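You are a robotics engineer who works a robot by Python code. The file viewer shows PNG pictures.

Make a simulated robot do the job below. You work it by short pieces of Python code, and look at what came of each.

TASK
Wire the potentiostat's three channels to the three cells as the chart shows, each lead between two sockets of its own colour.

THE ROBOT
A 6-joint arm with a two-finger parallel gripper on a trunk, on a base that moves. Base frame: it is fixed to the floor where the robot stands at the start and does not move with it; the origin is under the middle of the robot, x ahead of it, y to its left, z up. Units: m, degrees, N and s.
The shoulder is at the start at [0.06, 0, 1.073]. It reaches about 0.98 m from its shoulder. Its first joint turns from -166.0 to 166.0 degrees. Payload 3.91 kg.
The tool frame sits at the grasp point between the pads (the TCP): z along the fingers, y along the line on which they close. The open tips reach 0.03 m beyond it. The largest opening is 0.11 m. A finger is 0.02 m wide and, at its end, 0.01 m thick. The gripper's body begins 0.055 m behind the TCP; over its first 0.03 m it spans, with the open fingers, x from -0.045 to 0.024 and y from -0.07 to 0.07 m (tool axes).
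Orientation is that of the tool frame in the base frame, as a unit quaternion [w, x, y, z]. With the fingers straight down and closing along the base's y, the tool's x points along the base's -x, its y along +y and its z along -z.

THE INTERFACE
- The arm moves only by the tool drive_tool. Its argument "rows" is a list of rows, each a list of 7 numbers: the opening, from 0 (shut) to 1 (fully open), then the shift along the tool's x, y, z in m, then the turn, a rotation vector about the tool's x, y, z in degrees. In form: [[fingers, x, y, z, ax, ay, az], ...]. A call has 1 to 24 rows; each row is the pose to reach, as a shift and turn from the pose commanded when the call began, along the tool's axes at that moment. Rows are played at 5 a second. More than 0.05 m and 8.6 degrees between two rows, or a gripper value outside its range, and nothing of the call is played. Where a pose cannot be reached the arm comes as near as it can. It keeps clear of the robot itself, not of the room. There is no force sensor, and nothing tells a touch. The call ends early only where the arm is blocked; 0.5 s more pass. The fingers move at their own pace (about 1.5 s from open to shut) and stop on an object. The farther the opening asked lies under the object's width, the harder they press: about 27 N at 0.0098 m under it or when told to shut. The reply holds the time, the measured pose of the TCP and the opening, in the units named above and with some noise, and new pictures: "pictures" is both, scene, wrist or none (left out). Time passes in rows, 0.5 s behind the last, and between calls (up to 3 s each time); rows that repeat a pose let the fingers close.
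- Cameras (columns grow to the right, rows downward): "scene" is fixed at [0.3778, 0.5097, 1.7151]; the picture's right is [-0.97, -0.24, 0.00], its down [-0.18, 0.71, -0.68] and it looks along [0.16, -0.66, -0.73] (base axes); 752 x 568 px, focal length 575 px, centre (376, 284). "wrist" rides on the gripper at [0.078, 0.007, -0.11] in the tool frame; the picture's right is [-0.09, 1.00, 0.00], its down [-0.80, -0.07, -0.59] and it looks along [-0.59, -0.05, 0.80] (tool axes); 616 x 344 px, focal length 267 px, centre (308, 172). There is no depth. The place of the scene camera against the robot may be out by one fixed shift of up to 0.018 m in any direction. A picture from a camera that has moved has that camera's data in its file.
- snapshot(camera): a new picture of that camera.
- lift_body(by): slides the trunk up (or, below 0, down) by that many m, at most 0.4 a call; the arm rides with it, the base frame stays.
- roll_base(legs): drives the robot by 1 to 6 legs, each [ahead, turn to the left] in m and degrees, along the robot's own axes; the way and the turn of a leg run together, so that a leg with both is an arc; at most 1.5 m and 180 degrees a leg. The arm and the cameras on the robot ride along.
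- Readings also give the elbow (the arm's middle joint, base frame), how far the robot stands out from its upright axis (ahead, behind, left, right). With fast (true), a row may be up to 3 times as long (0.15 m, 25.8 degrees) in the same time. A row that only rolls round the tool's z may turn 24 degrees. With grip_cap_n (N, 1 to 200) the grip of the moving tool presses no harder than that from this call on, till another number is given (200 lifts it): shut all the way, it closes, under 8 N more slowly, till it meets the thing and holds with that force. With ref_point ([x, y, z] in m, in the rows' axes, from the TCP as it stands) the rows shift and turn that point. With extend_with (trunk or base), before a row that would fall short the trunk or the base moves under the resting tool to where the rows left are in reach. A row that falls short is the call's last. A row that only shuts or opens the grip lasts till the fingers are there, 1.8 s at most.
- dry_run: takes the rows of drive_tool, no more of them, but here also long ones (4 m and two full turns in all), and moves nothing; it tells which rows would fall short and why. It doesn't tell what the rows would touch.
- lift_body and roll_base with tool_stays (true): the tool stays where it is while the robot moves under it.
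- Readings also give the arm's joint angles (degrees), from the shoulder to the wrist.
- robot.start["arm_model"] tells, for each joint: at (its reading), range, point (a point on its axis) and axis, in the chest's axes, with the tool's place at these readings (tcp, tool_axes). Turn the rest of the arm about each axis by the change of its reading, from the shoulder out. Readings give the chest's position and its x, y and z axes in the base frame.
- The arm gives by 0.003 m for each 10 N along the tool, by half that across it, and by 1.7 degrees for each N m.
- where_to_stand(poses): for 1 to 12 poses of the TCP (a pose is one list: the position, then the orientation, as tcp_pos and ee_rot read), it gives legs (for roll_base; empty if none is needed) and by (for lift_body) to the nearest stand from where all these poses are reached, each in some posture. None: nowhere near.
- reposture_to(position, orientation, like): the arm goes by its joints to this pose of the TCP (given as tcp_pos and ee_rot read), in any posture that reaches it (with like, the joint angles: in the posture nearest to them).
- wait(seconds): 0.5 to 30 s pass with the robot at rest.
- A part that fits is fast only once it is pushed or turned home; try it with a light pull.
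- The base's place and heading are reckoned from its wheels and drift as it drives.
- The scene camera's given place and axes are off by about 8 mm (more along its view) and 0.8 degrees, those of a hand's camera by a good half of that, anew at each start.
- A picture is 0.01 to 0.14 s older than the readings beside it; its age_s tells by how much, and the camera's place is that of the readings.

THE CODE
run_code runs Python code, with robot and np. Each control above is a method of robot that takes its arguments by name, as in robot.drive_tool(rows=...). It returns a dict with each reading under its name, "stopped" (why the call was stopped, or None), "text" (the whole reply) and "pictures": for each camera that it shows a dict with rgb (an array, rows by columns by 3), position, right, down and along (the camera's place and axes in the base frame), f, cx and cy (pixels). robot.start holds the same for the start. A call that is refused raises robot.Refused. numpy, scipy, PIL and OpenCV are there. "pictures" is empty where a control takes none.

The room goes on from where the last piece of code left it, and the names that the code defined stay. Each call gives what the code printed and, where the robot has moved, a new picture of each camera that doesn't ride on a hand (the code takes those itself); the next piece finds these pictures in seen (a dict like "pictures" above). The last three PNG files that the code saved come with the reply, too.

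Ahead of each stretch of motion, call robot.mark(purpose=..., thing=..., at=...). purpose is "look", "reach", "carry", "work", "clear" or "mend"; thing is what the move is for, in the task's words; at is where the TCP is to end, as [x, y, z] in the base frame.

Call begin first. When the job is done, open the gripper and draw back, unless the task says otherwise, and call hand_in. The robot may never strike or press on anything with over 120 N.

Request:
begin()

```text
The code runs in /workdir/runs/start0.
time: 0.0
tcp_pos: [0.1626, -0.4259, 1.3049]
ee_rot: [0.0, 0.0, 1.0, -0.001]
grip_width: 0.11
joint angles: [76.4, 4.5, 0.0, 85.0, 0.0, 90.5, -76.4]
elbow: [0.0756, -0.0656, 1.4714]
trunk travel left (down, up): [-0.498, 0.112]
robot x, y, heading: [-0.0026, -0.0032, -0.2]
stands out: [0.26, 0.26, 0.263, 0.497]
chest position: [0.0003, -0.0005, 1.0738]
chest axes: [[1.0, 0.0001, 0.0], [-0.0001, 1.0, 0.0], [0.0, 0.0, 1.0]]
at 0 s; pictures: scene
```

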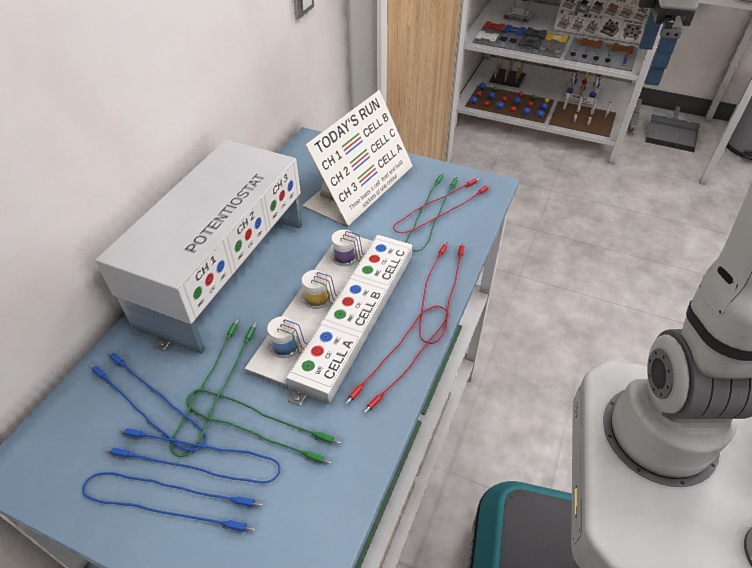

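```python
import numpy as np, cv2, json
from PIL import Image
s=robot.start
for k,v in s.items():
    if k!='pictures': print(k, ':', v)
for k,p in s['pictures'].items():
    print(k,{a:(b if a!='rgb' else b.shape) for a,b in p.items()})
r=robot.snapshot(camera='scene')
print(r['text'])
p=r['pictures']['scene']
im=Image.fromarray(p['rgb'])
im.crop((60,80,530,420)).resize((1410,1020),Image.LANCZOS).save('a.png')
im.crop((40,290,440,568)).resize((1400,973),Image.LANCZOS).save('b.png')
r=robot.snapshot(camera='wrist')
Image.fromarray(r['pictures']['wrist']['rgb']).resize((1232,688),Image.LANCZOS).save('c.png')
print({a:(b if a!='rgb' else b.shape) for a,b in r['pictures']['wrist'].items()})
```

```text
stopped : None
text : time: 0.0
tcp_pos: [0.1626, -0.4259, 1.3049]
ee_rot: [0.0, 0.0, 1.0, -0.001]
grip_width: 0.11
joint angles: [76.4, 4.5, 0.0, 85.0, 0.0, 90.5, -76.4]
elbow: [0.0756, -0.0656, 1.4714]
trunk travel left (down, up): [-0.498, 0.112]
robot x, y, heading: [-0.0026, -0.0032, -0.2]
stands out: [0.26, 0.26, 0.263, 0.497]
chest position: [0.0003, -0.0005, 1.0738]
chest axes: [[1.0, 0.0001, 0.0], [-0.0001, 1.0, 0.0], [0.0, 0.0, 1.0]]
time : 0.0
tcp_pos : [0.1626, -0.4259, 1.3049]
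ee_rot : [0.0, 0.0, 1.0, -0.001]
grip_width : 0.11
joint angles : [76.4, 4.5, 0.0, 85.0, 0.0, 90.5, -76.4]
elbow : [0.0756, -0.0656, 1.4714]
trunk travel left (down, up) : [-0.498, 0.112]
robot x, y, heading : [-0.0026, -0.0032, -0.2]
stands out : [0.26, 0.26, 0.263, 0.497]
chest position : [0.0003, -0.0005, 1.0738]
chest axes : [[1.0, 0.0001, 0.0], [-0.0001, 1.0, 0.0], [0.0, 0.0, 1.0]]
arm_model : {'at': [76.39, 4.53, 0.0, 85.0, 0.0, 90.47, -76.39], 'range': [[-164.0, 164.0], [-84.0, 118.0], [0.0, 0.0], [2.0, 147.0], [-164.0, 164.0], [-115.0, 115.0], [-172.0, 172.0]], 'point': [[0.06, 0.0, -0.1598], [0.06, 0.0, 0.0002], [0.0623, -0.0092, 0.1198], [0.0763, -0.0673, 0.3959], [0.1041, -0.1821, 0.4347], [0.1633, -0.4266, 0.4368], [0.1633, -0.4266, 0.3668]], 'axis': [[0.0, 0.0, -1.0], [0.9719, 0.2353, 0.0], [0.0, 0.0, 0.0], [0.9719, 0.2353, 0.0], [0.2353, -0.9719, 0.0082], [0.9719, 0.2353, -0.0001], [-0.0001, 0.0, -1.0]], 'slides': [False, False, False, False, False, False, False], 'tcp': [0.1633, -0.4266, 0.2318], 'tool_axes': [[-1.0, 0.0, 0.0001], [0.0, 1.0, 0.0], [-0.0001, 0.0, -1.0]]}
scene {'position': array([0.3778, 0.5097, 1.7151]), 'right': array([-0.9702, -0.2423,  0.    ]), 'down': array([-0.1778,  0.712 , -0.6793]), 'along': array([ 0.1646, -0.6591, -0.7338]), 'f': 574.7, 'cx': 376.0, 'cy': 284.0, 'age_s': 0.026, 'rgb': (568, 752, 3)}
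wrist {'position': array([ 0.085 , -0.4199,  1.4149]), 'right': array([8.91e-02, 9.96e-01, 1.00e-04]), 'down': array([ 0.8011, -0.0716,  0.5943]), 'along': array([ 0.5919, -0.0528, -0.8043]), 'f': 266.9, 'cx': 308.0, 'cy': 172.0, 'age_s': 0.04, 'rgb': (344, 616, 3)}
taken
{'position': array([ 0.085 , -0.4199,  1.4149]), 'right': array([8.91e-02, 9.96e-01, 1.00e-04]), 'down': array([ 0.8011, -0.0716,  0.5943]), 'along': array([ 0.5919, -0.0528, -0.8043]), 'f': 266.9, 'cx': 308.0, 'cy': 172.0, 'age_s': 0.04, 'rgb': (344, 616, 3)}
at 0 s; pictures: a.png, b.png, c.png
```

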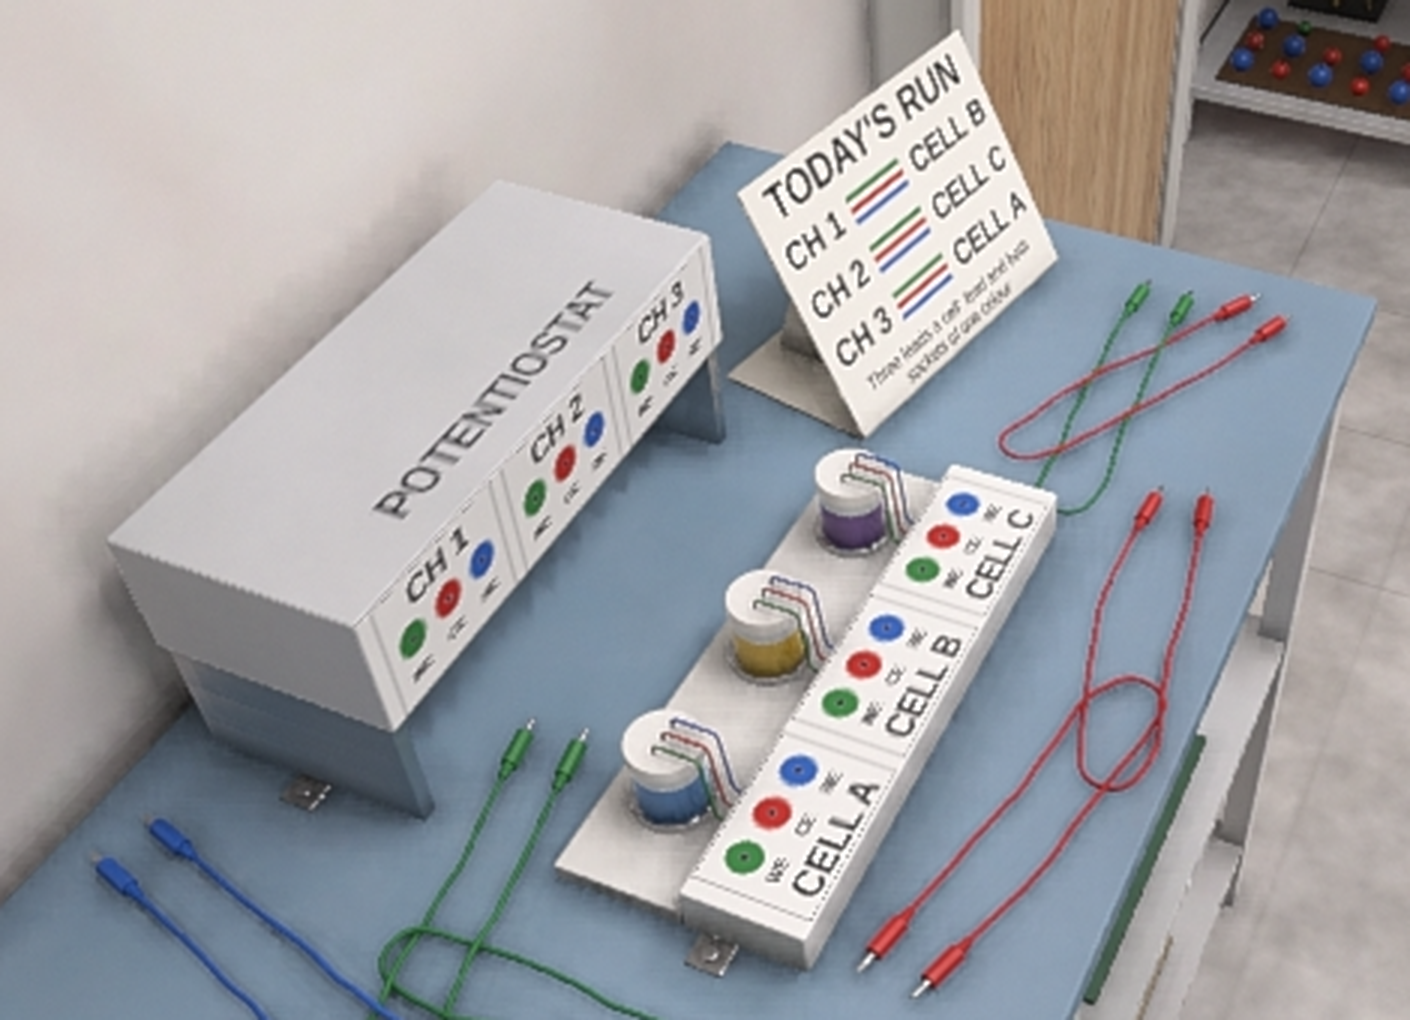

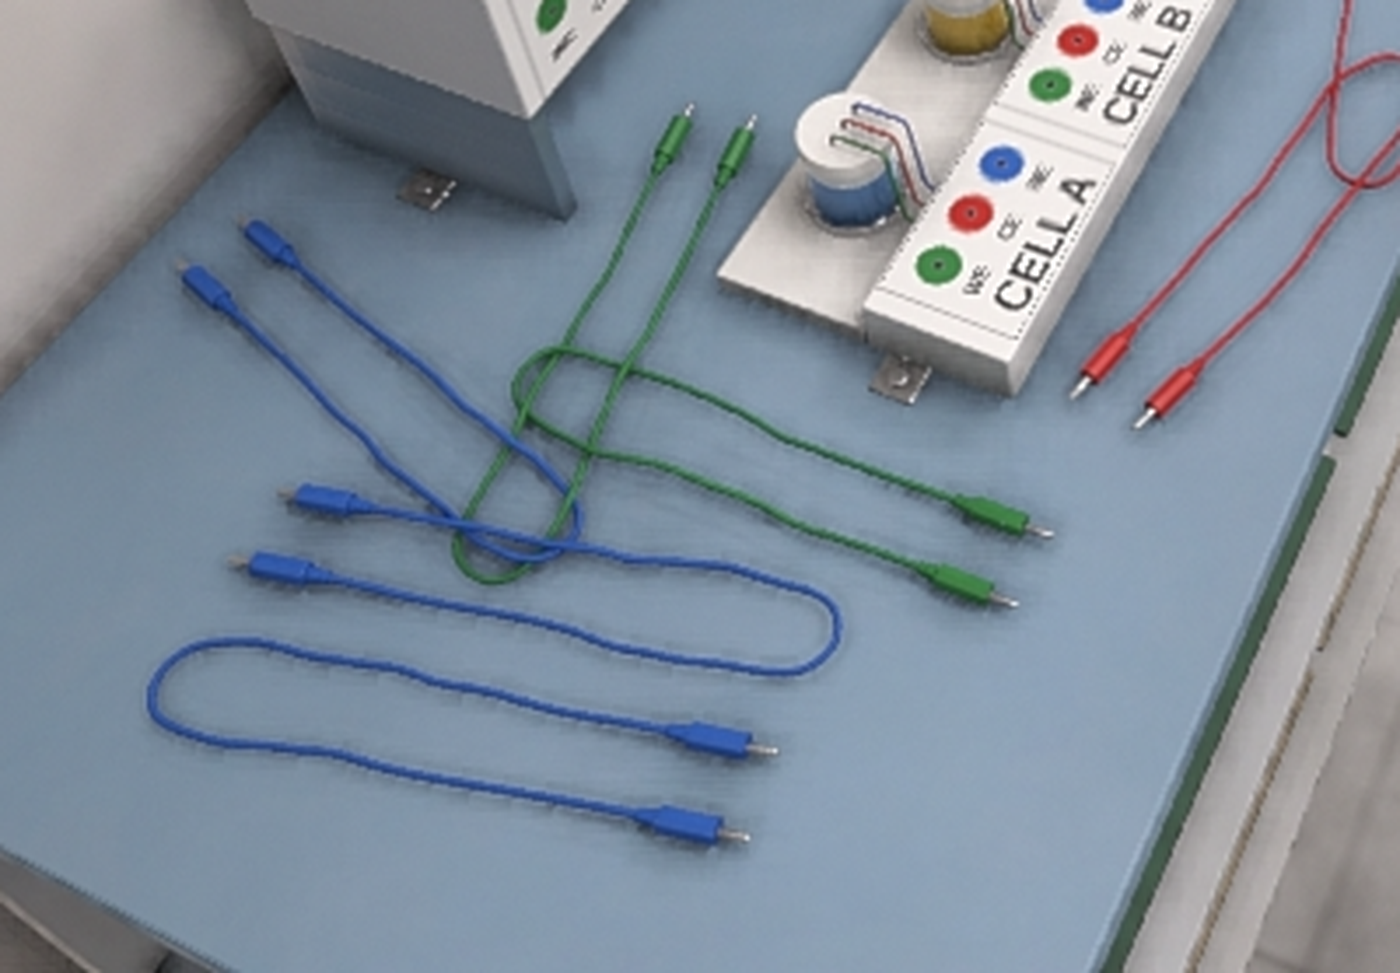

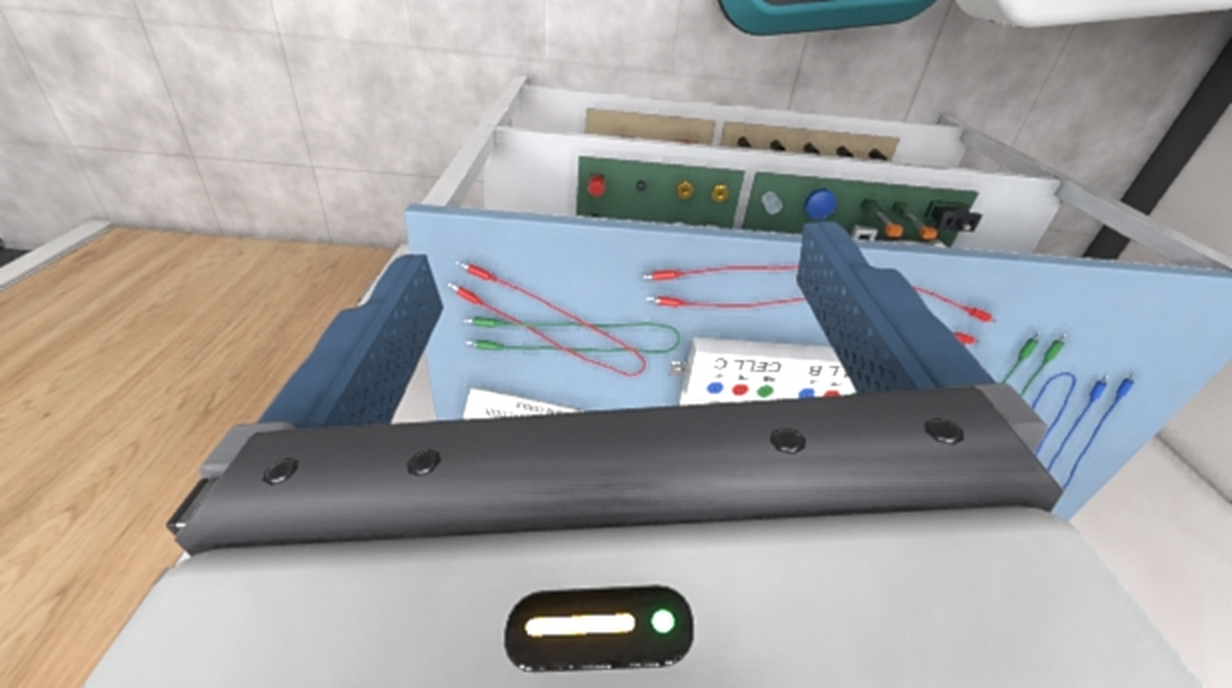

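```python
from scipy.spatial.transform import Rotation as Rot, Slerp
from scipy.optimize import least_squares
import pickle
def snap(cam,n=6):
    ps=[robot.snapshot(camera=cam)['pictures'][cam] for i in range(n)]
    p=dict(ps[0]); p['rgb']=np.mean([q['rgb'].astype(np.float32) for q in ps],0)
    for k in ('position','right','down','along'):
        p[k]=np.mean([q[k] for q in ps],0)
    p['all']=[(q['position'],q['along']) for q in ps]
    return p
def crop(p,box,sc,name,grid=0,marks=None):
    im=Image.fromarray(np.clip(p['rgb'],0,255).astype(np.uint8)).crop(box)
    im=im.resize((int(im.width*sc),int(im.height*sc)),Image.BICUBIC)
    a=np.array(im)
    if grid:
        for x in range((box[0]//grid+1)*grid,box[2],grid):
            X=int((x+0.5-box[0])*sc); cv2.line(a,(X,0),(X,8),(255,255,0),1); cv2.putText(a,str(x),(X-12,20),0,0.4,(255,0,255),1)
        for y in range((box[1]//grid+1)*grid,box[3],grid):
            Y=int((y+0.5-box[1])*sc); cv2.line(a,(0,Y),(8,Y),(255,255,0),1); cv2.putText(a,str(y),(10,Y+4),0,0.4,(255,0,255),1)
    if marks is not None:
        for m in marks:
            X=int(round((m[0]+0.5-box[0])*sc)); Y=int(round((m[1]+0.5-box[1])*sc))
            cv2.drawMarker(a,(X,Y),(255,255,0),cv2.MARKER_CROSS,7,1)
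    if name: Image.fromarray(a).save(name)
    return a
S0=snap('scene',12); W0=snap('wrist',12)
print(S0['all'][:3]); print(W0['all'][:4])
def blobs(p,amin=6):
    a=p['rgb'].astype(np.float32); R,G,B=a[...,0],a[...,1],a[...,2]
    out=[]
    for n,m in (('r',(R-np.maximum(G,B))>50),('g',(G-np.maximum(R,B))>18),('b',((B-R)>70)&((B-G)>45))):
        k,l,st,c=cv2.connectedComponentsWithStats(m.astype(np.uint8))
        for i in range(1,k):
            if st[i,4]>=amin: out.append((n,np.round(c[i],2),st[i]))
    return out
for b in blobs(S0,20):
    if b[1][0]<520: print(b)
print()
for b in blobs(W0,8): print(b)
crop(W0,(200,90,600,260),4,'a.png',20)
crop(S0,(170,160,430,410),5,'b.png',20)
crop(S0,(290,80,520,280),6,'c.png',20)
```

```text
[(array([0.3778, 0.5097, 1.7151]), array([ 0.1646, -0.6591, -0.7338])), (array([0.3778, 0.5097, 1.7151]), array([ 0.1646, -0.6591, -0.7338])), (array([0.3778, 0.5097, 1.7151]), array([ 0.1646, -0.6591, -0.7338]))]
[(array([ 0.085 , -0.4199,  1.4149]), array([ 0.5919, -0.0528, -0.8043])), (array([ 0.085 , -0.4199,  1.4149]), array([ 0.5919, -0.0528, -0.8043])), (array([ 0.085 , -0.4199,  1.4149]), array([ 0.5919, -0.0528, -0.8043])), (array([ 0.085 , -0.4199,  1.4149]), array([ 0.5919, -0.0528, -0.8043]))]
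('r', array([487.54,  24.89]), array([484,  22,   8,   7,  37], dtype=int32))
('r', array([499.25,  27.21]), array([496,  25,   7,   6,  28], dtype=int32))
('r', array([486.5 , 102.73]), array([484, 101,   6,   5,  22], dtype=int32))
('r', array([512.77, 108.31]), array([510, 106,   6,   6,  26], dtype=int32))
('r', array([351.78, 143.5 ]), array([344, 137,  16,  13,  40], dtype=int32))
('r', array([359.71, 159.31]), array([352, 153,  16,  13,  35], dtype=int32))
('r', array([366.62, 175.22]), array([360, 169,  15,  13,  32], dtype=int32))
('r', array([470.49, 182.23]), array([464, 179,  13,   7,  47], dtype=int32))
('r', array([482.41, 189.5 ]), array([477, 186,  11,   8,  46], dtype=int32))
('r', array([281.5, 195. ]), array([279, 190,   6,  11,  48], dtype=int32))
('r', array([247.87, 234.02]), array([245, 229,   7,  11,  60], dtype=int32))
('r', array([442.04, 249.74]), array([438, 244,   9,  13,  57], dtype=int32))
('r', array([460.49, 251.48]), array([458, 245,   6,  17,  61], dtype=int32))
('r', array([373.96, 258.45]), array([369, 255,  11,   8,  75], dtype=int32))
('r', array([208.89, 278.92]), array([205, 273,   9,  13,  76], dtype=int32))
('r', array([347.62, 301.25]), array([342, 297,  12,  10,  96], dtype=int32))
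('r', array([446.91, 311.87]), array([444, 298,   6,  25,  47], dtype=int32))
('r', array([421.24, 313.68]), array([418, 310,   8,   9,  25], dtype=int32))
('r', array([426.15, 344.04]), array([420, 340,  11,  12,  26], dtype=int32))
('r', array([317.01, 350.55]), array([311, 345,  13,  12, 119], dtype=int32))
('r', array([358.6 , 388.07]), array([350, 371,  25,  28, 126], dtype=int32))
('r', array([377.41, 398.15]), array([368, 381,  28,  27, 119], dtype=int32))
('g', array([349.8 , 139.76]), array([343, 134,  15,  12,  25], dtype=int32))
('g', array([358.04, 155.63]), array([352, 150,  14,  12,  27], dtype=int32))
('g', array([438.5, 179.2]), array([435, 175,   8,  10,  40], dtype=int32))
('g', array([453.08, 183.05]), array([450, 178,   7,  11,  40], dtype=int32))
('g', array([272.76, 204.98]), array([270, 200,   7,  11,  50], dtype=int32))
('g', array([237.93, 245.42]), array([235, 240,   7,  12,  60], dtype=int32))
('g', array([367.12, 269.42]), array([362, 266,  11,   8,  78], dtype=int32))
('g', array([197.12, 292.35]), array([193, 286,   9,  13,  81], dtype=int32))
('g', array([339.6 , 313.69]), array([334, 309,  12,  10, 101], dtype=int32))
('g', array([231.48, 330.2 ]), array([227, 323,  10,  17,  82], dtype=int32))
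('g', array([249.3, 334.1]), array([245, 327,  10,  17,  82], dtype=int32))
('g', array([307.74, 365.33]), array([301, 360,  14,  12, 125], dtype=int32))
('g', array([214.68, 404.14]), array([198, 362,  39,  80, 154], dtype=int32))
('g', array([194.81, 398.71]), array([187, 382,  20,  33, 113], dtype=int32))
('g', array([246.98, 430.23]), array([215, 420,  64,  24,  90], dtype=int32))
('g', array([319.92, 435.05]), array([294, 426,  40,  17, 150], dtype=int32))
('g', array([176.54, 451.43]), array([170, 444,  19,  12,  35], dtype=int32))
('g', array([309.82, 454.39]), array([281, 444,  43,  18, 157], dtype=int32))
('b', array([289.73, 185.5 ]), array([288, 182,   4,   8,  22], dtype=int32))
('b', array([257.59, 222.66]), array([256, 219,   5,   9,  32], dtype=int32))
('b', array([380.5 , 247.78]), array([376, 245,  10,   7,  54], dtype=int32))
('b', array([220.13, 265.89]), array([217, 261,   7,  11,  47], dtype=int32))
('b', array([355.01, 288.88]), array([350, 285,  11,   8,  67], dtype=int32))
('b', array([325.81, 336.38]), array([320, 332,  12,  10,  85], dtype=int32))
('b', array([117.76, 359.49]), array([111, 354,  16,  14,  83], dtype=int32))
('b', array([176.25, 442.65]), array([  93,  366,  188,  117, 1230], dtype=int32))
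('b', array([169.76, 402.49]), array([129, 369,  72,  61, 169], dtype=int32))
('b', array([180.71, 501.66]), array([ 82, 472, 173,  59, 996], dtype=int32))

('r', array([297.88,  92.68]), array([295,  88,   7,  10,  57], dtype=int32))
('r', array([446.91, 114.94]), array([444, 113,   7,   5,  32], dtype=int32))
('r', array([463.79, 116.18]), array([461, 114,   7,   5,  28], dtype=int32))
('r', array([240.11, 136.2 ]), array([234, 133,  14,   8,  56], dtype=int32))
('r', array([332.66, 137.12]), array([326, 135,  15,   5,  56], dtype=int32))
('r', array([234.27, 147.73]), array([229, 144,  13,   8,  51], dtype=int32))
('r', array([335.49, 150.62]), array([330, 149,  13,   4,  45], dtype=int32))
('r', array([489.22, 156.84]), array([483, 154,  13,   7,  50], dtype=int32))
('r', array([482.23, 168.94]), array([478, 167,   9,   5,  31], dtype=int32))
('r', array([369.62, 194.38]), array([366, 192,   9,   6,  45], dtype=int32))
('r', array([415.23, 196.14]), array([412, 195,   8,   4,  22], dtype=int32))
('g', array([327.32,  86.86]), array([291,  80,  79,  19, 515], dtype=int32))
('g', array([389.72,  91.57]), array([379,  88,  21,   9, 109], dtype=int32))
('g', array([424.04,  94.71]), array([417,  92,  15,   6,  55], dtype=int32))
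('g', array([460.93,  96.64]), array([458,  96,   7,   3,  14], dtype=int32))
('g', array([242.92, 160.65]), array([237, 159,  14,   4,  48], dtype=int32))
('g', array([243.85, 172.46]), array([238, 171,  13,   4,  41], dtype=int32))
('g', array([513.45, 174.5 ]), array([510, 170,   8,  10,  44], dtype=int32))
('g', array([526.27, 175.29]), array([522, 171,   9,  10,  48], dtype=int32))
('g', array([382.17, 195.12]), array([378, 192,   9,   7,  48], dtype=int32))
('g', array([331.28, 309.76]), array([323, 301,  17,  18, 148], dtype=int32))
('b', array([410.05, 101.8 ]), array([403,  96,  15,  13, 144], dtype=int32))
('b', array([528.05, 197.97]), array([516, 186,  23,  32, 106], dtype=int32))
('b', array([357.11, 193.49]), array([354, 191,   8,   6,  37], dtype=int32))
('b', array([544.23, 201.96]), array([531, 191,  22,  32,  97], dtype=int32))
('b', array([555.86, 203.27]), array([540, 190,  27,  39, 110], dtype=int32))
('b', array([402.72, 195.97]), array([399, 194,   8,   5,  29], dtype=int32))
('b', array([527.46, 228.23]), array([525, 225,   6,   9,  13], dtype=int32))
at 0 s; pictures: a.png, b.png, c.png
```

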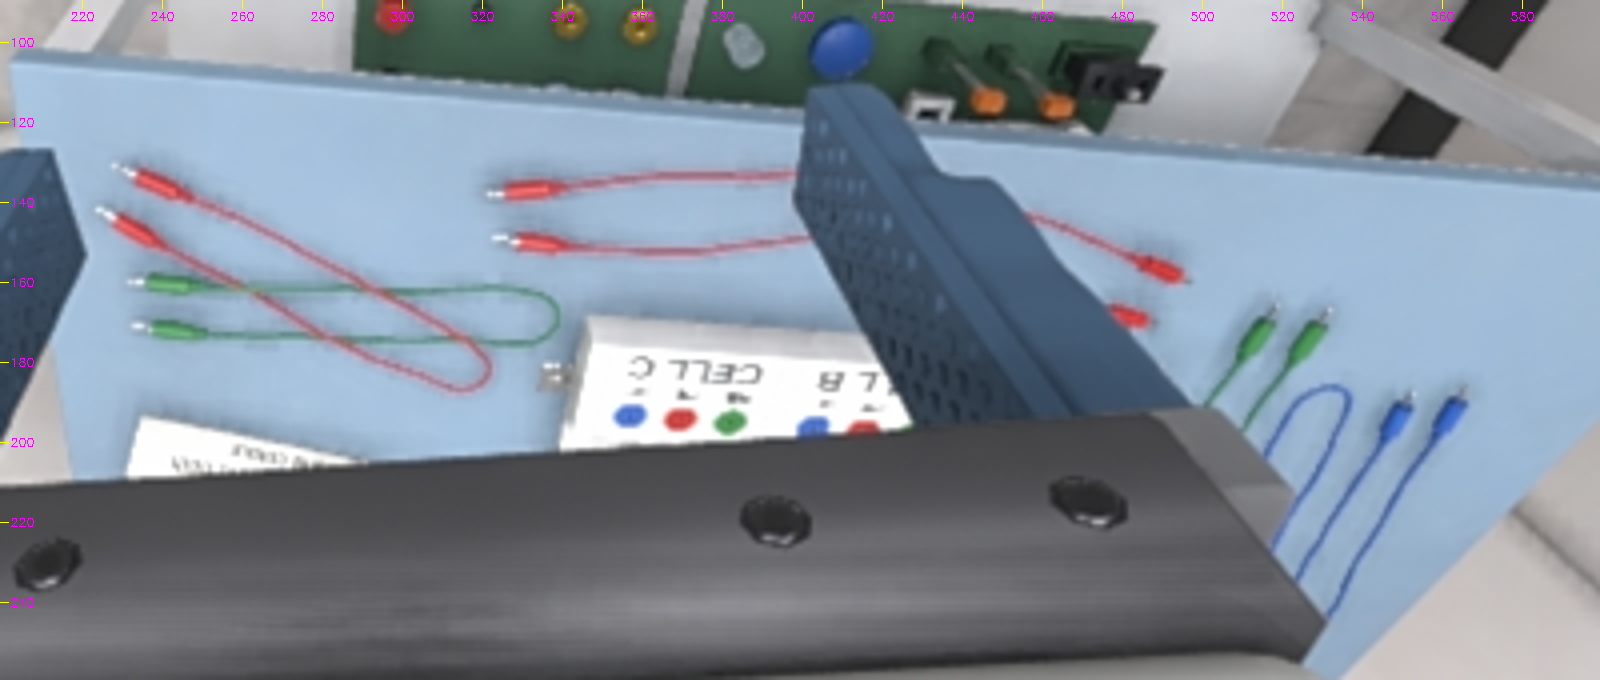

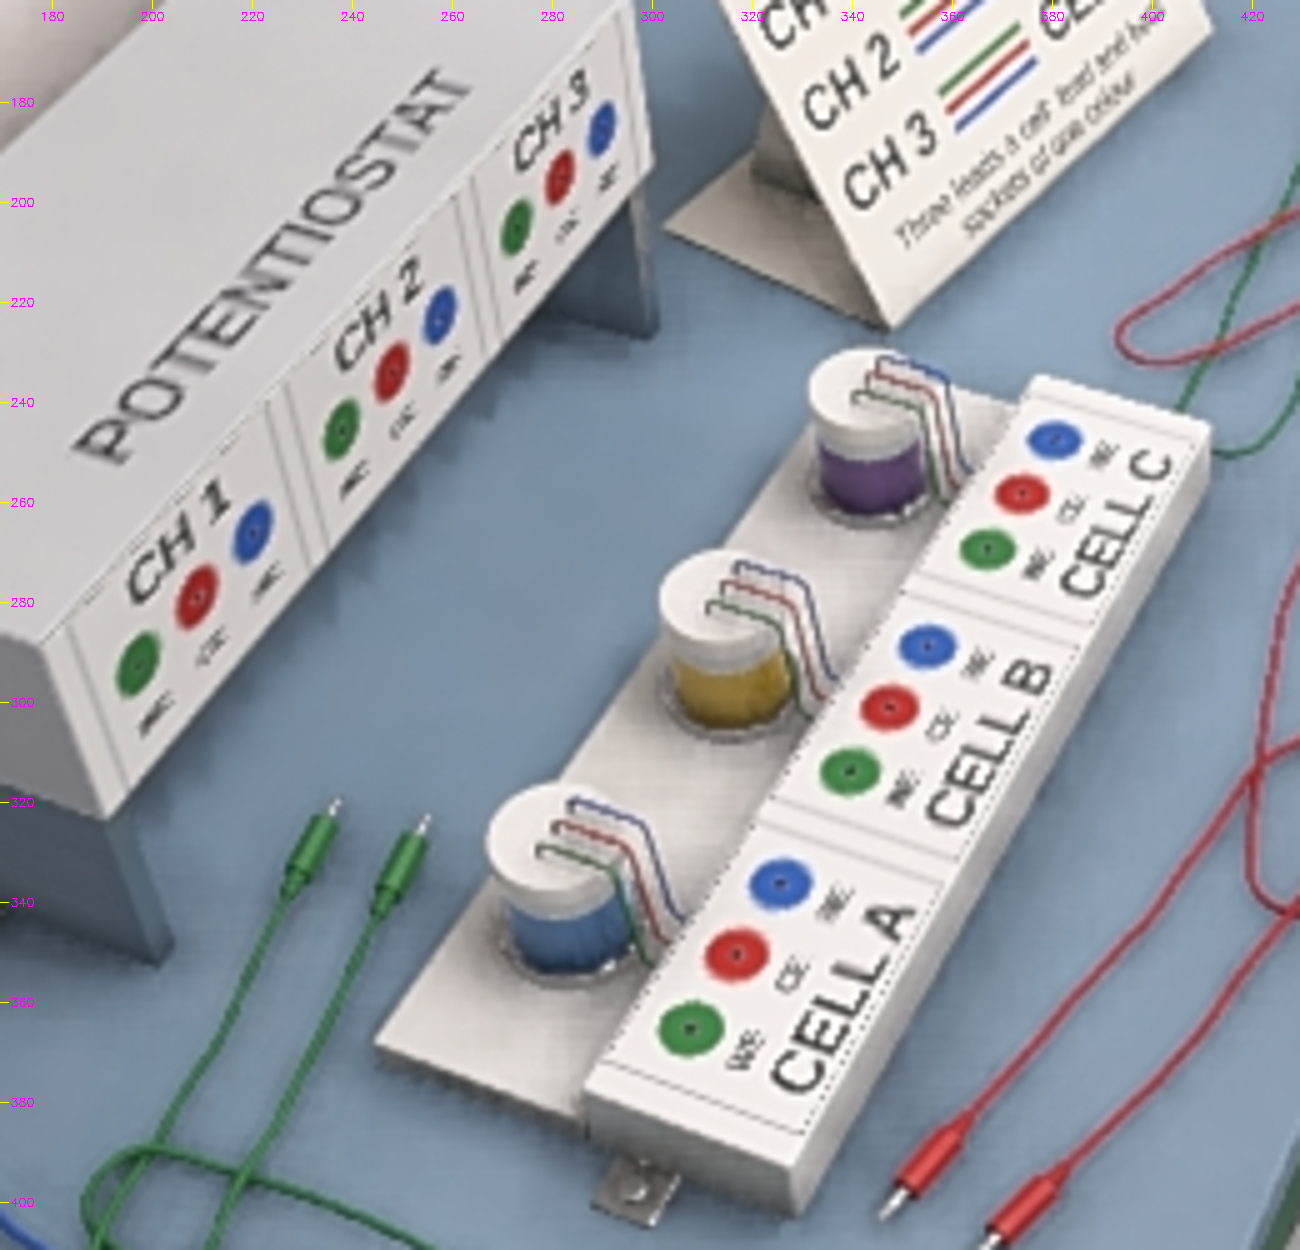

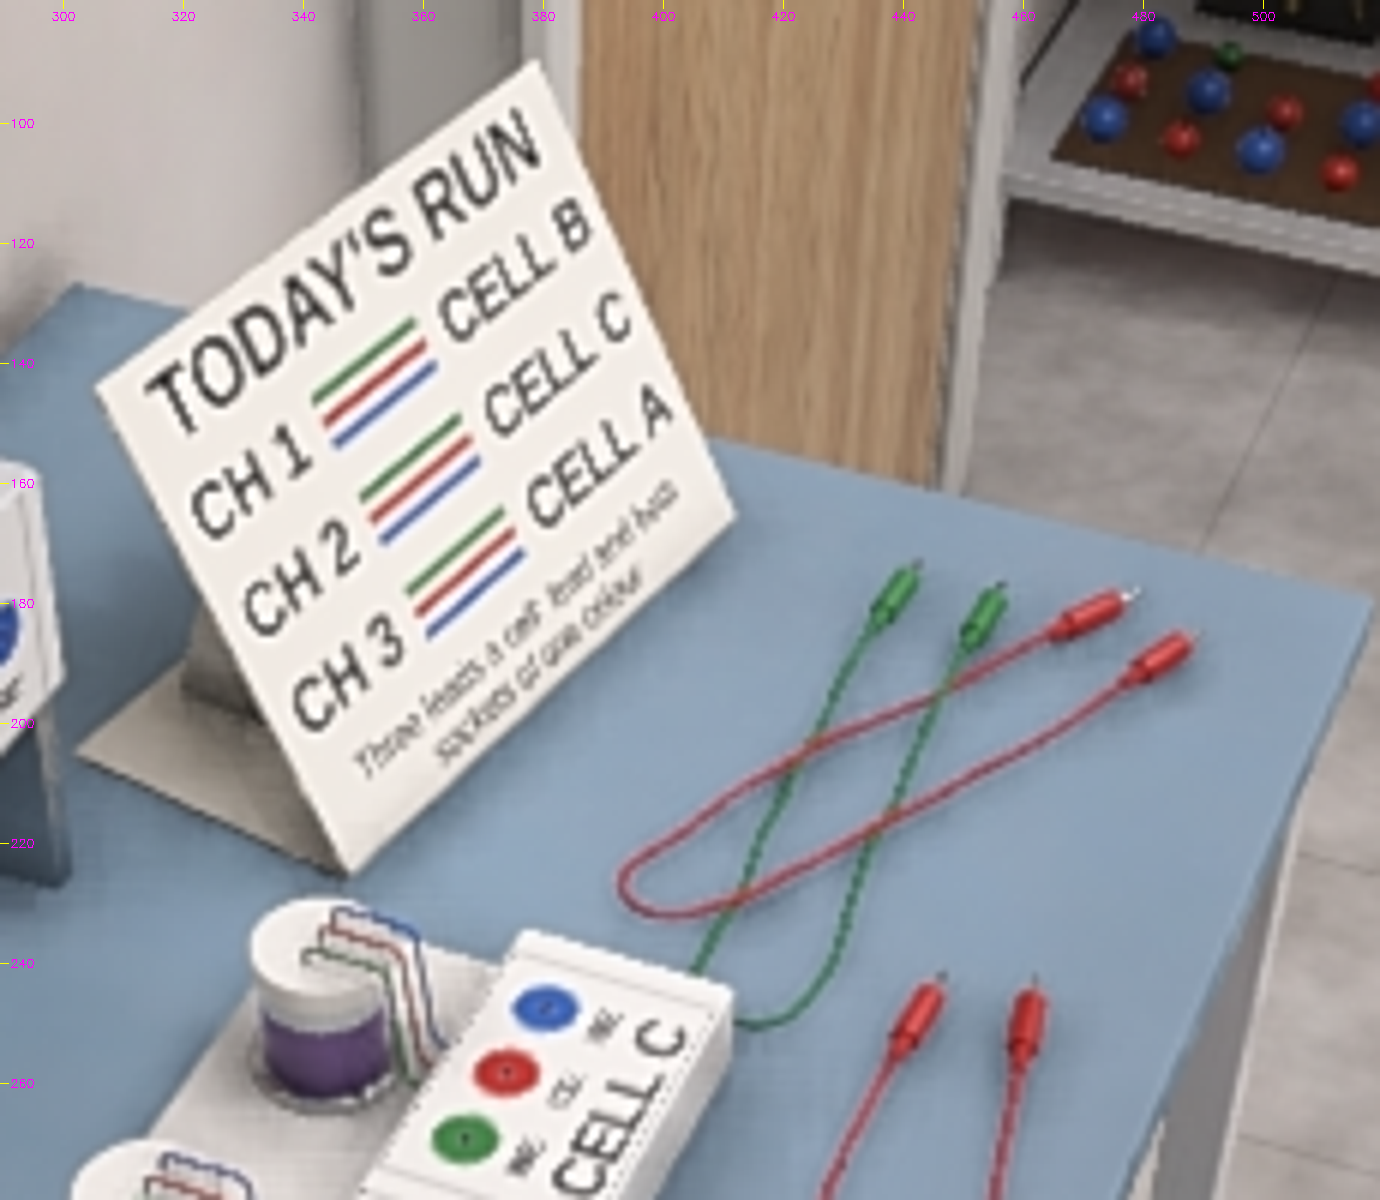

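```python
np.set_printoptions(precision=4,suppress=True,linewidth=160)
def ray(p,uv):
    d=p['along']+p['right']*(uv[0]+0.5-p['cx'])/p['f']+p['down']*(uv[1]+0.5-p['cy'])/p['f']
    return np.array(p['position'],float),d/np.linalg.norm(d)
def proj(p,X):
    d=np.asarray(X)-p['position']; z=d@p['along']
    return np.stack([p['cx']-0.5+p['f']*(d@p['right'])/z,p['cy']-0.5+p['f']*(d@p['down'])/z],-1)
def tri(obs):
    A=np.zeros((3,3));b=np.zeros(3)
    for p,uv in obs:
        o,d=ray(p,uv);M=np.eye(3)-np.outer(d,d);A+=M;b+=M@o
    X=np.linalg.solve(A,b)
    return X,[proj(p,X)-uv for p,uv in obs]
def onz(p,uv,z):
    o,d=ray(p,uv);return o+d*(z-o[2])/d[2]
def onplane(p,uv,P,n):
    o,d=ray(p,uv);return o+d*((P-o)@n)/(d@n)
pairs={'Cb':((380.5,247.78),(357.11,193.49)),'Cr':((373.96,258.45),(369.62,194.38)),'Cg':((367.12,269.42),(382.17,195.12)),
'r1a':((471.7,181.7),(232.5,146.7)),'r1b':((483.3,188.8),(238.5,135.4)),'g1a':((438.7,178.3),(242.3,172.2)),'g1b':((453.6,182.0),(241.3,160.4)),
'r2a':((442.7,248.7),(333.7,150.3)),'r2b':((460.8,249.6),(331.2,137.2)),
'r3b':((373.8,402),(490.3,157.2)),'g2a':((324.5,437.3),(513.7,174.0)),'g2b':((314.5,456.8),(526.3,174.8)),
'b3a':((246,501.3),(548.5,194.3)),'b3b':((236.5,525.5),(561.8,193.5)),'corner':((518.3,179),(203,108))}
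for k,(a,b) in pairs.items():
    X,e=tri([(S0,a),(W0,b)]);print(k,X,e)
```

```text
Cb [ 0.5723 -0.333   0.8809] [array([2.4325, 3.1961]), array([-1.0092,  2.9841])]
Cr [ 0.578  -0.2995  0.8808] [array([2.4087, 3.0996]), array([-0.9717,  2.859 ])]
Cg [ 0.5837 -0.2658  0.8808] [array([2.4859, 3.1327]), array([-0.9768,  2.8534])]
r1a [ 0.4175 -0.6391  0.853 ] [array([2.5186, 3.2632]), array([-1.302 ,  3.8354])]
r1b [ 0.3866 -0.6157  0.8554] [array([2.6895, 3.1738]), array([-1.2623,  3.9692])]
g1a [ 0.4981 -0.6343  0.8514] [array([2.2991, 3.4633]), array([-1.3287,  3.5995])]
g1b [ 0.4601 -0.6275  0.8524] [array([2.4437, 3.4049]), array([-1.3247,  3.7385])]
r2a [ 0.4475 -0.3897  0.8551] [array([2.7316, 2.9113]), array([-1.1082,  3.3026])]
r2b [ 0.409  -0.3946  0.857 ] [array([2.8783, 2.8414]), array([-1.1466,  3.4785])]
r3b [0.5024 0.0067 0.8508] [array([2.2732, 2.0395]), array([-0.9649,  1.9387])]
g2a [0.5657 0.0888 0.8473] [array([2.1797, 2.0908]), array([-0.8845,  1.7339])]
g2b [0.5718 0.1245 0.8461] [array([1.9728, 1.8873]), array([-0.811 ,  1.5231])]
b3a [0.6516 0.2176 0.8436] [array([1.8284, 1.8923]), array([-0.695 ,  1.3103])]
b3b [0.6517 0.2544 0.8431] [array([1.6653, 1.7157]), array([-0.6481,  1.1583])]
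corner [ 0.3095 -0.6764  0.8561] [array([2.2916, 2.4206]), array([-0.9879,  3.5251])]
at 0 s; pictures: none, as the robot has not moved
```

```python
def topview(p,z,xr=(0.25,1.05),yr=(-0.75,0.45),res=0.001,name=None,step=0.1):
    xs=np.arange(xr[1],xr[0],-res); ys=np.arange(yr[1],yr[0],-res)
    X=np.stack(list(np.meshgrid(xs,ys,indexing='ij'))+[np.full((len(xs),len(ys)),z)],-1)
    uv=proj(p,X).astype(np.float32)
    a=cv2.remap(np.clip(p['rgb'],0,255).astype(np.uint8),uv[...,0],uv[...,1],cv2.INTER_CUBIC)
    b=a.copy()
    for x in np.arange(np.ceil(xr[0]/step)*step,xr[1],step):
        r=int(round((xr[1]-x)/res)); cv2.line(b,(0,r),(len(ys),r),(255,255,0),1); cv2.putText(a,'%.2f'%x,(2,r-2),0,0.4,(255,0,255),1)
    for y in np.arange(np.ceil(yr[0]/step)*step,yr[1],step):
        c=int(round((yr[1]-y)/res)); cv2.line(b,(c,0),(c,len(xs)),(255,255,0),1); cv2.putText(a,'%.2f'%y,(c+2,12),0,0.4,(255,0,255),1)
    a=(0.8*a+0.2*b).astype(np.uint8)
    if name: Image.fromarray(a).save(name)
    return a
topview(S0,0.85,res=0.0008,name='a.png')
zt=0.845
for n,uv in {'legL':(202,352),'legR':(300.5,226.5),'chartL':(347.5,225),'chartbase':(302.5,204.5),'panelFL':(329,402),'baseBL':(245,369),'tableBR':(302,127),'tableFR':(518,179),'tableF':(358,567),'tableL':(0,512),'tableB':(0,446)}.items(): print(n,onz(S0,uv,zt))
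A=onz(S0,(202,352),zt);B=onz(S0,(300.5,226.5),zt)
d=(B-A)/np.linalg.norm(B-A);n=np.cross([0,0,1],d);print(d,n)
pot_uv={'1g':(197.12,292.35),'1r':(208.89,278.92),'1b':(220.13,265.89),'2g':(237.93,245.42),'2r':(247.87,234.02),'2b':(257.59,222.66),'3g':(272.76,204.98),'3r':(281.5,195.),'3b':(289.73,185.5)}
cell_uv={'Ag':(307.74,365.33),'Ar':(317.01,350.55),'Ab':(325.81,336.38),'Bg':(339.6,313.69),'Br':(347.62,301.25),'Bb':(355.01,288.88),'Cg':(367.12,269.42),'Cr':(373.96,258.45),'Cb':(380.5,247.78)}
for k,uv in {**pot_uv,'topL':(178,288),'botL':(191,323),'topR':(296,158),'botR':(300.5,192)}.items(): print(k,onplane(S0,uv,A,n))
for k,uv in cell_uv.items(): print(k,onz(S0,uv,0.878))
```

```text
legL [ 0.8437 -0.0254  0.845 ]
legR [ 0.781  -0.4018  0.845 ]
chartL [ 0.6789 -0.4326  0.845 ]
chartbase [ 0.8021 -0.4769  0.845 ]
panelFL [0.5833 0.0191 0.845 ]
baseBL [ 0.7514 -0.0095  0.845 ]
tableBR [ 0.9122 -0.7935  0.845 ]
tableFR [ 0.3156 -0.7002  0.845 ]
tableF [0.4644 0.2651 0.845 ]
tableL [1.0086 0.321  0.845 ]
tableB [1.081  0.2283 0.845 ]
[-0.1643 -0.9864  0.    ] [ 0.9864 -0.1643  0.    ]
1g [ 0.838  -0.0598  0.9753]
1r [ 0.8323 -0.0944  0.975 ]
1b [ 0.8265 -0.129   0.9752]
2g [ 0.8168 -0.1868  0.975 ]
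2r [ 0.8112 -0.2209  0.9749]
2b [ 0.8054 -0.2558  0.9752]
3g [ 0.7958 -0.313   0.9756]
3r [ 0.7901 -0.3475  0.9754]
3b [ 0.7844 -0.3813  0.9754]
topL [ 0.8438 -0.0253  1.0216]
botL [ 0.8438 -0.0251  0.931 ]
topR [ 0.7785 -0.4172  1.0203]
botR [ 0.7782 -0.4187  0.9311]
Ag [ 0.6335 -0.0236  0.878 ]
Ar [ 0.6276 -0.058   0.878 ]
Ab [ 0.6218 -0.0923  0.878 ]
Bg [ 0.6126 -0.1502  0.878 ]
Br [ 0.6065 -0.1839  0.878 ]
Bb [ 0.6012 -0.2184  0.878 ]
Cg [ 0.5915 -0.2759  0.878 ]
Cr [ 0.5858 -0.3099  0.878 ]
Cb [ 0.5802 -0.3442  0.878 ]
at 0 s; pictures: a.png
```

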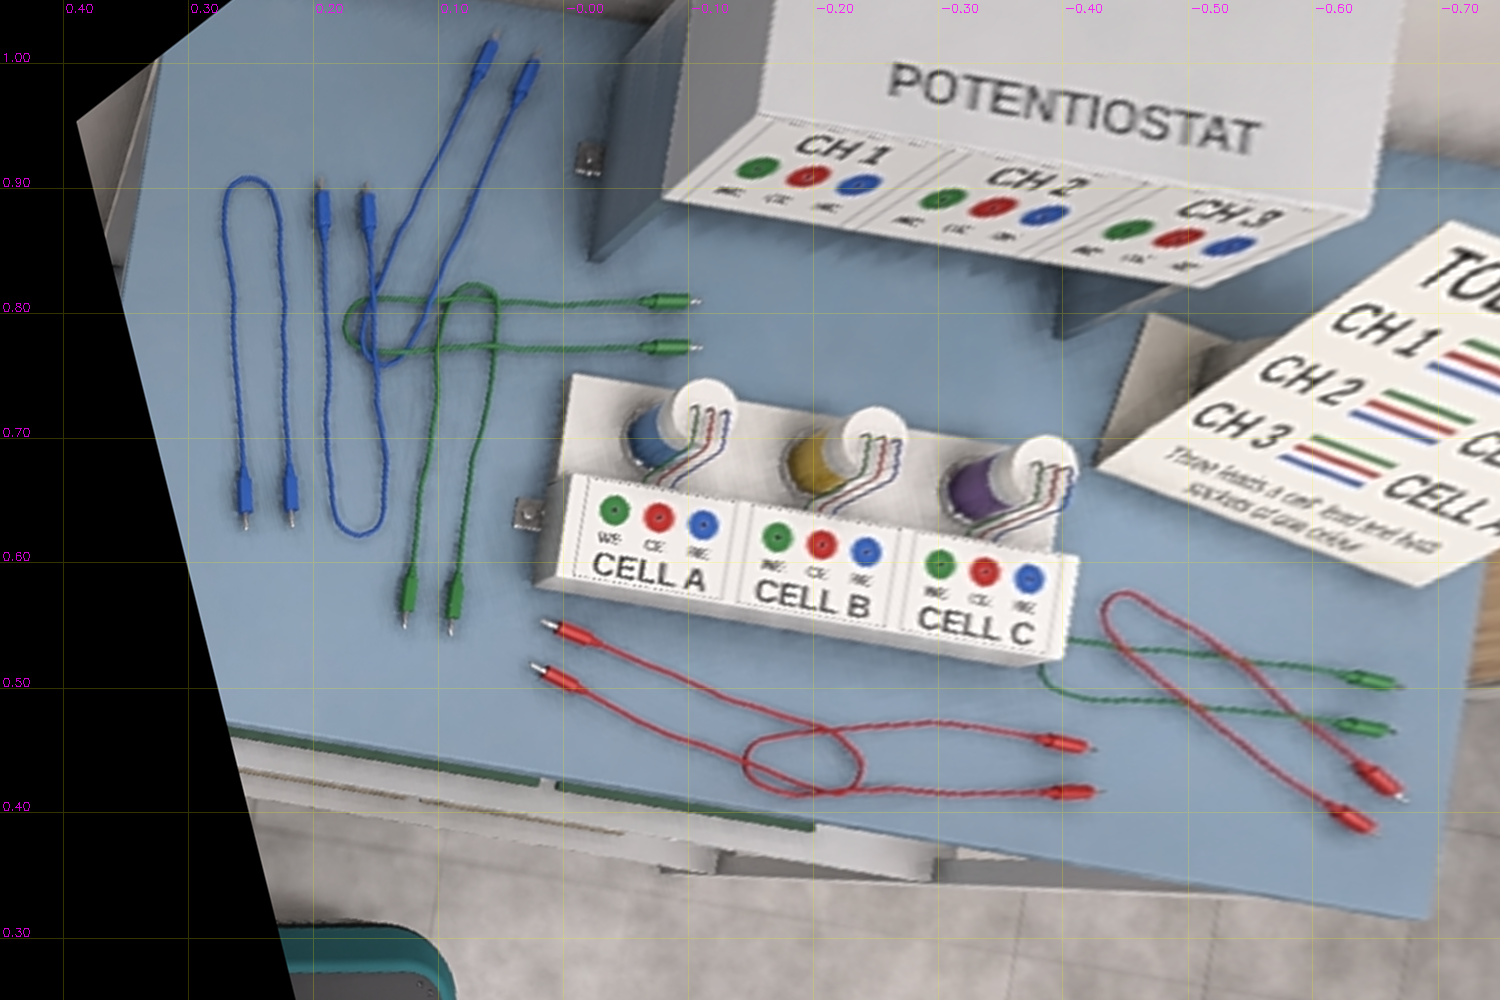

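```python
S1=snap('scene',24); S0['rgb']=(S0['rgb']+2*S1['rgb'])/3
a=crop(S0,(150,375,250,470),11,'a.png',20)
a=crop(S0,(405,290,465,360),12,None,20)
b=crop(S0,(620,0,740,105),8,None,20)
Image.fromarray(np.hstack([a,b])).save('b.png')
a=crop(S0,(205,485,275,540),11,None,10)
b=crop(S0,(290,420,360,475),11,None,10)
c=crop(S0,(335,370,405,425),11,None,10)
d=crop(S0,(95,415,165,470),11,None,10)
Image.fromarray(np.vstack([np.hstack([a,b]),np.hstack([c,d])])).save('c.png')
print([m for m in dir(robot) if not m.startswith('_')])
print(robot.snapshot(camera='wrist').keys())
```

```text
['Refused', 'start']
dict_keys(['stopped', 'text', 'taken', 'pictures'])
at 0 s; pictures: a.png, b.png, c.png
```

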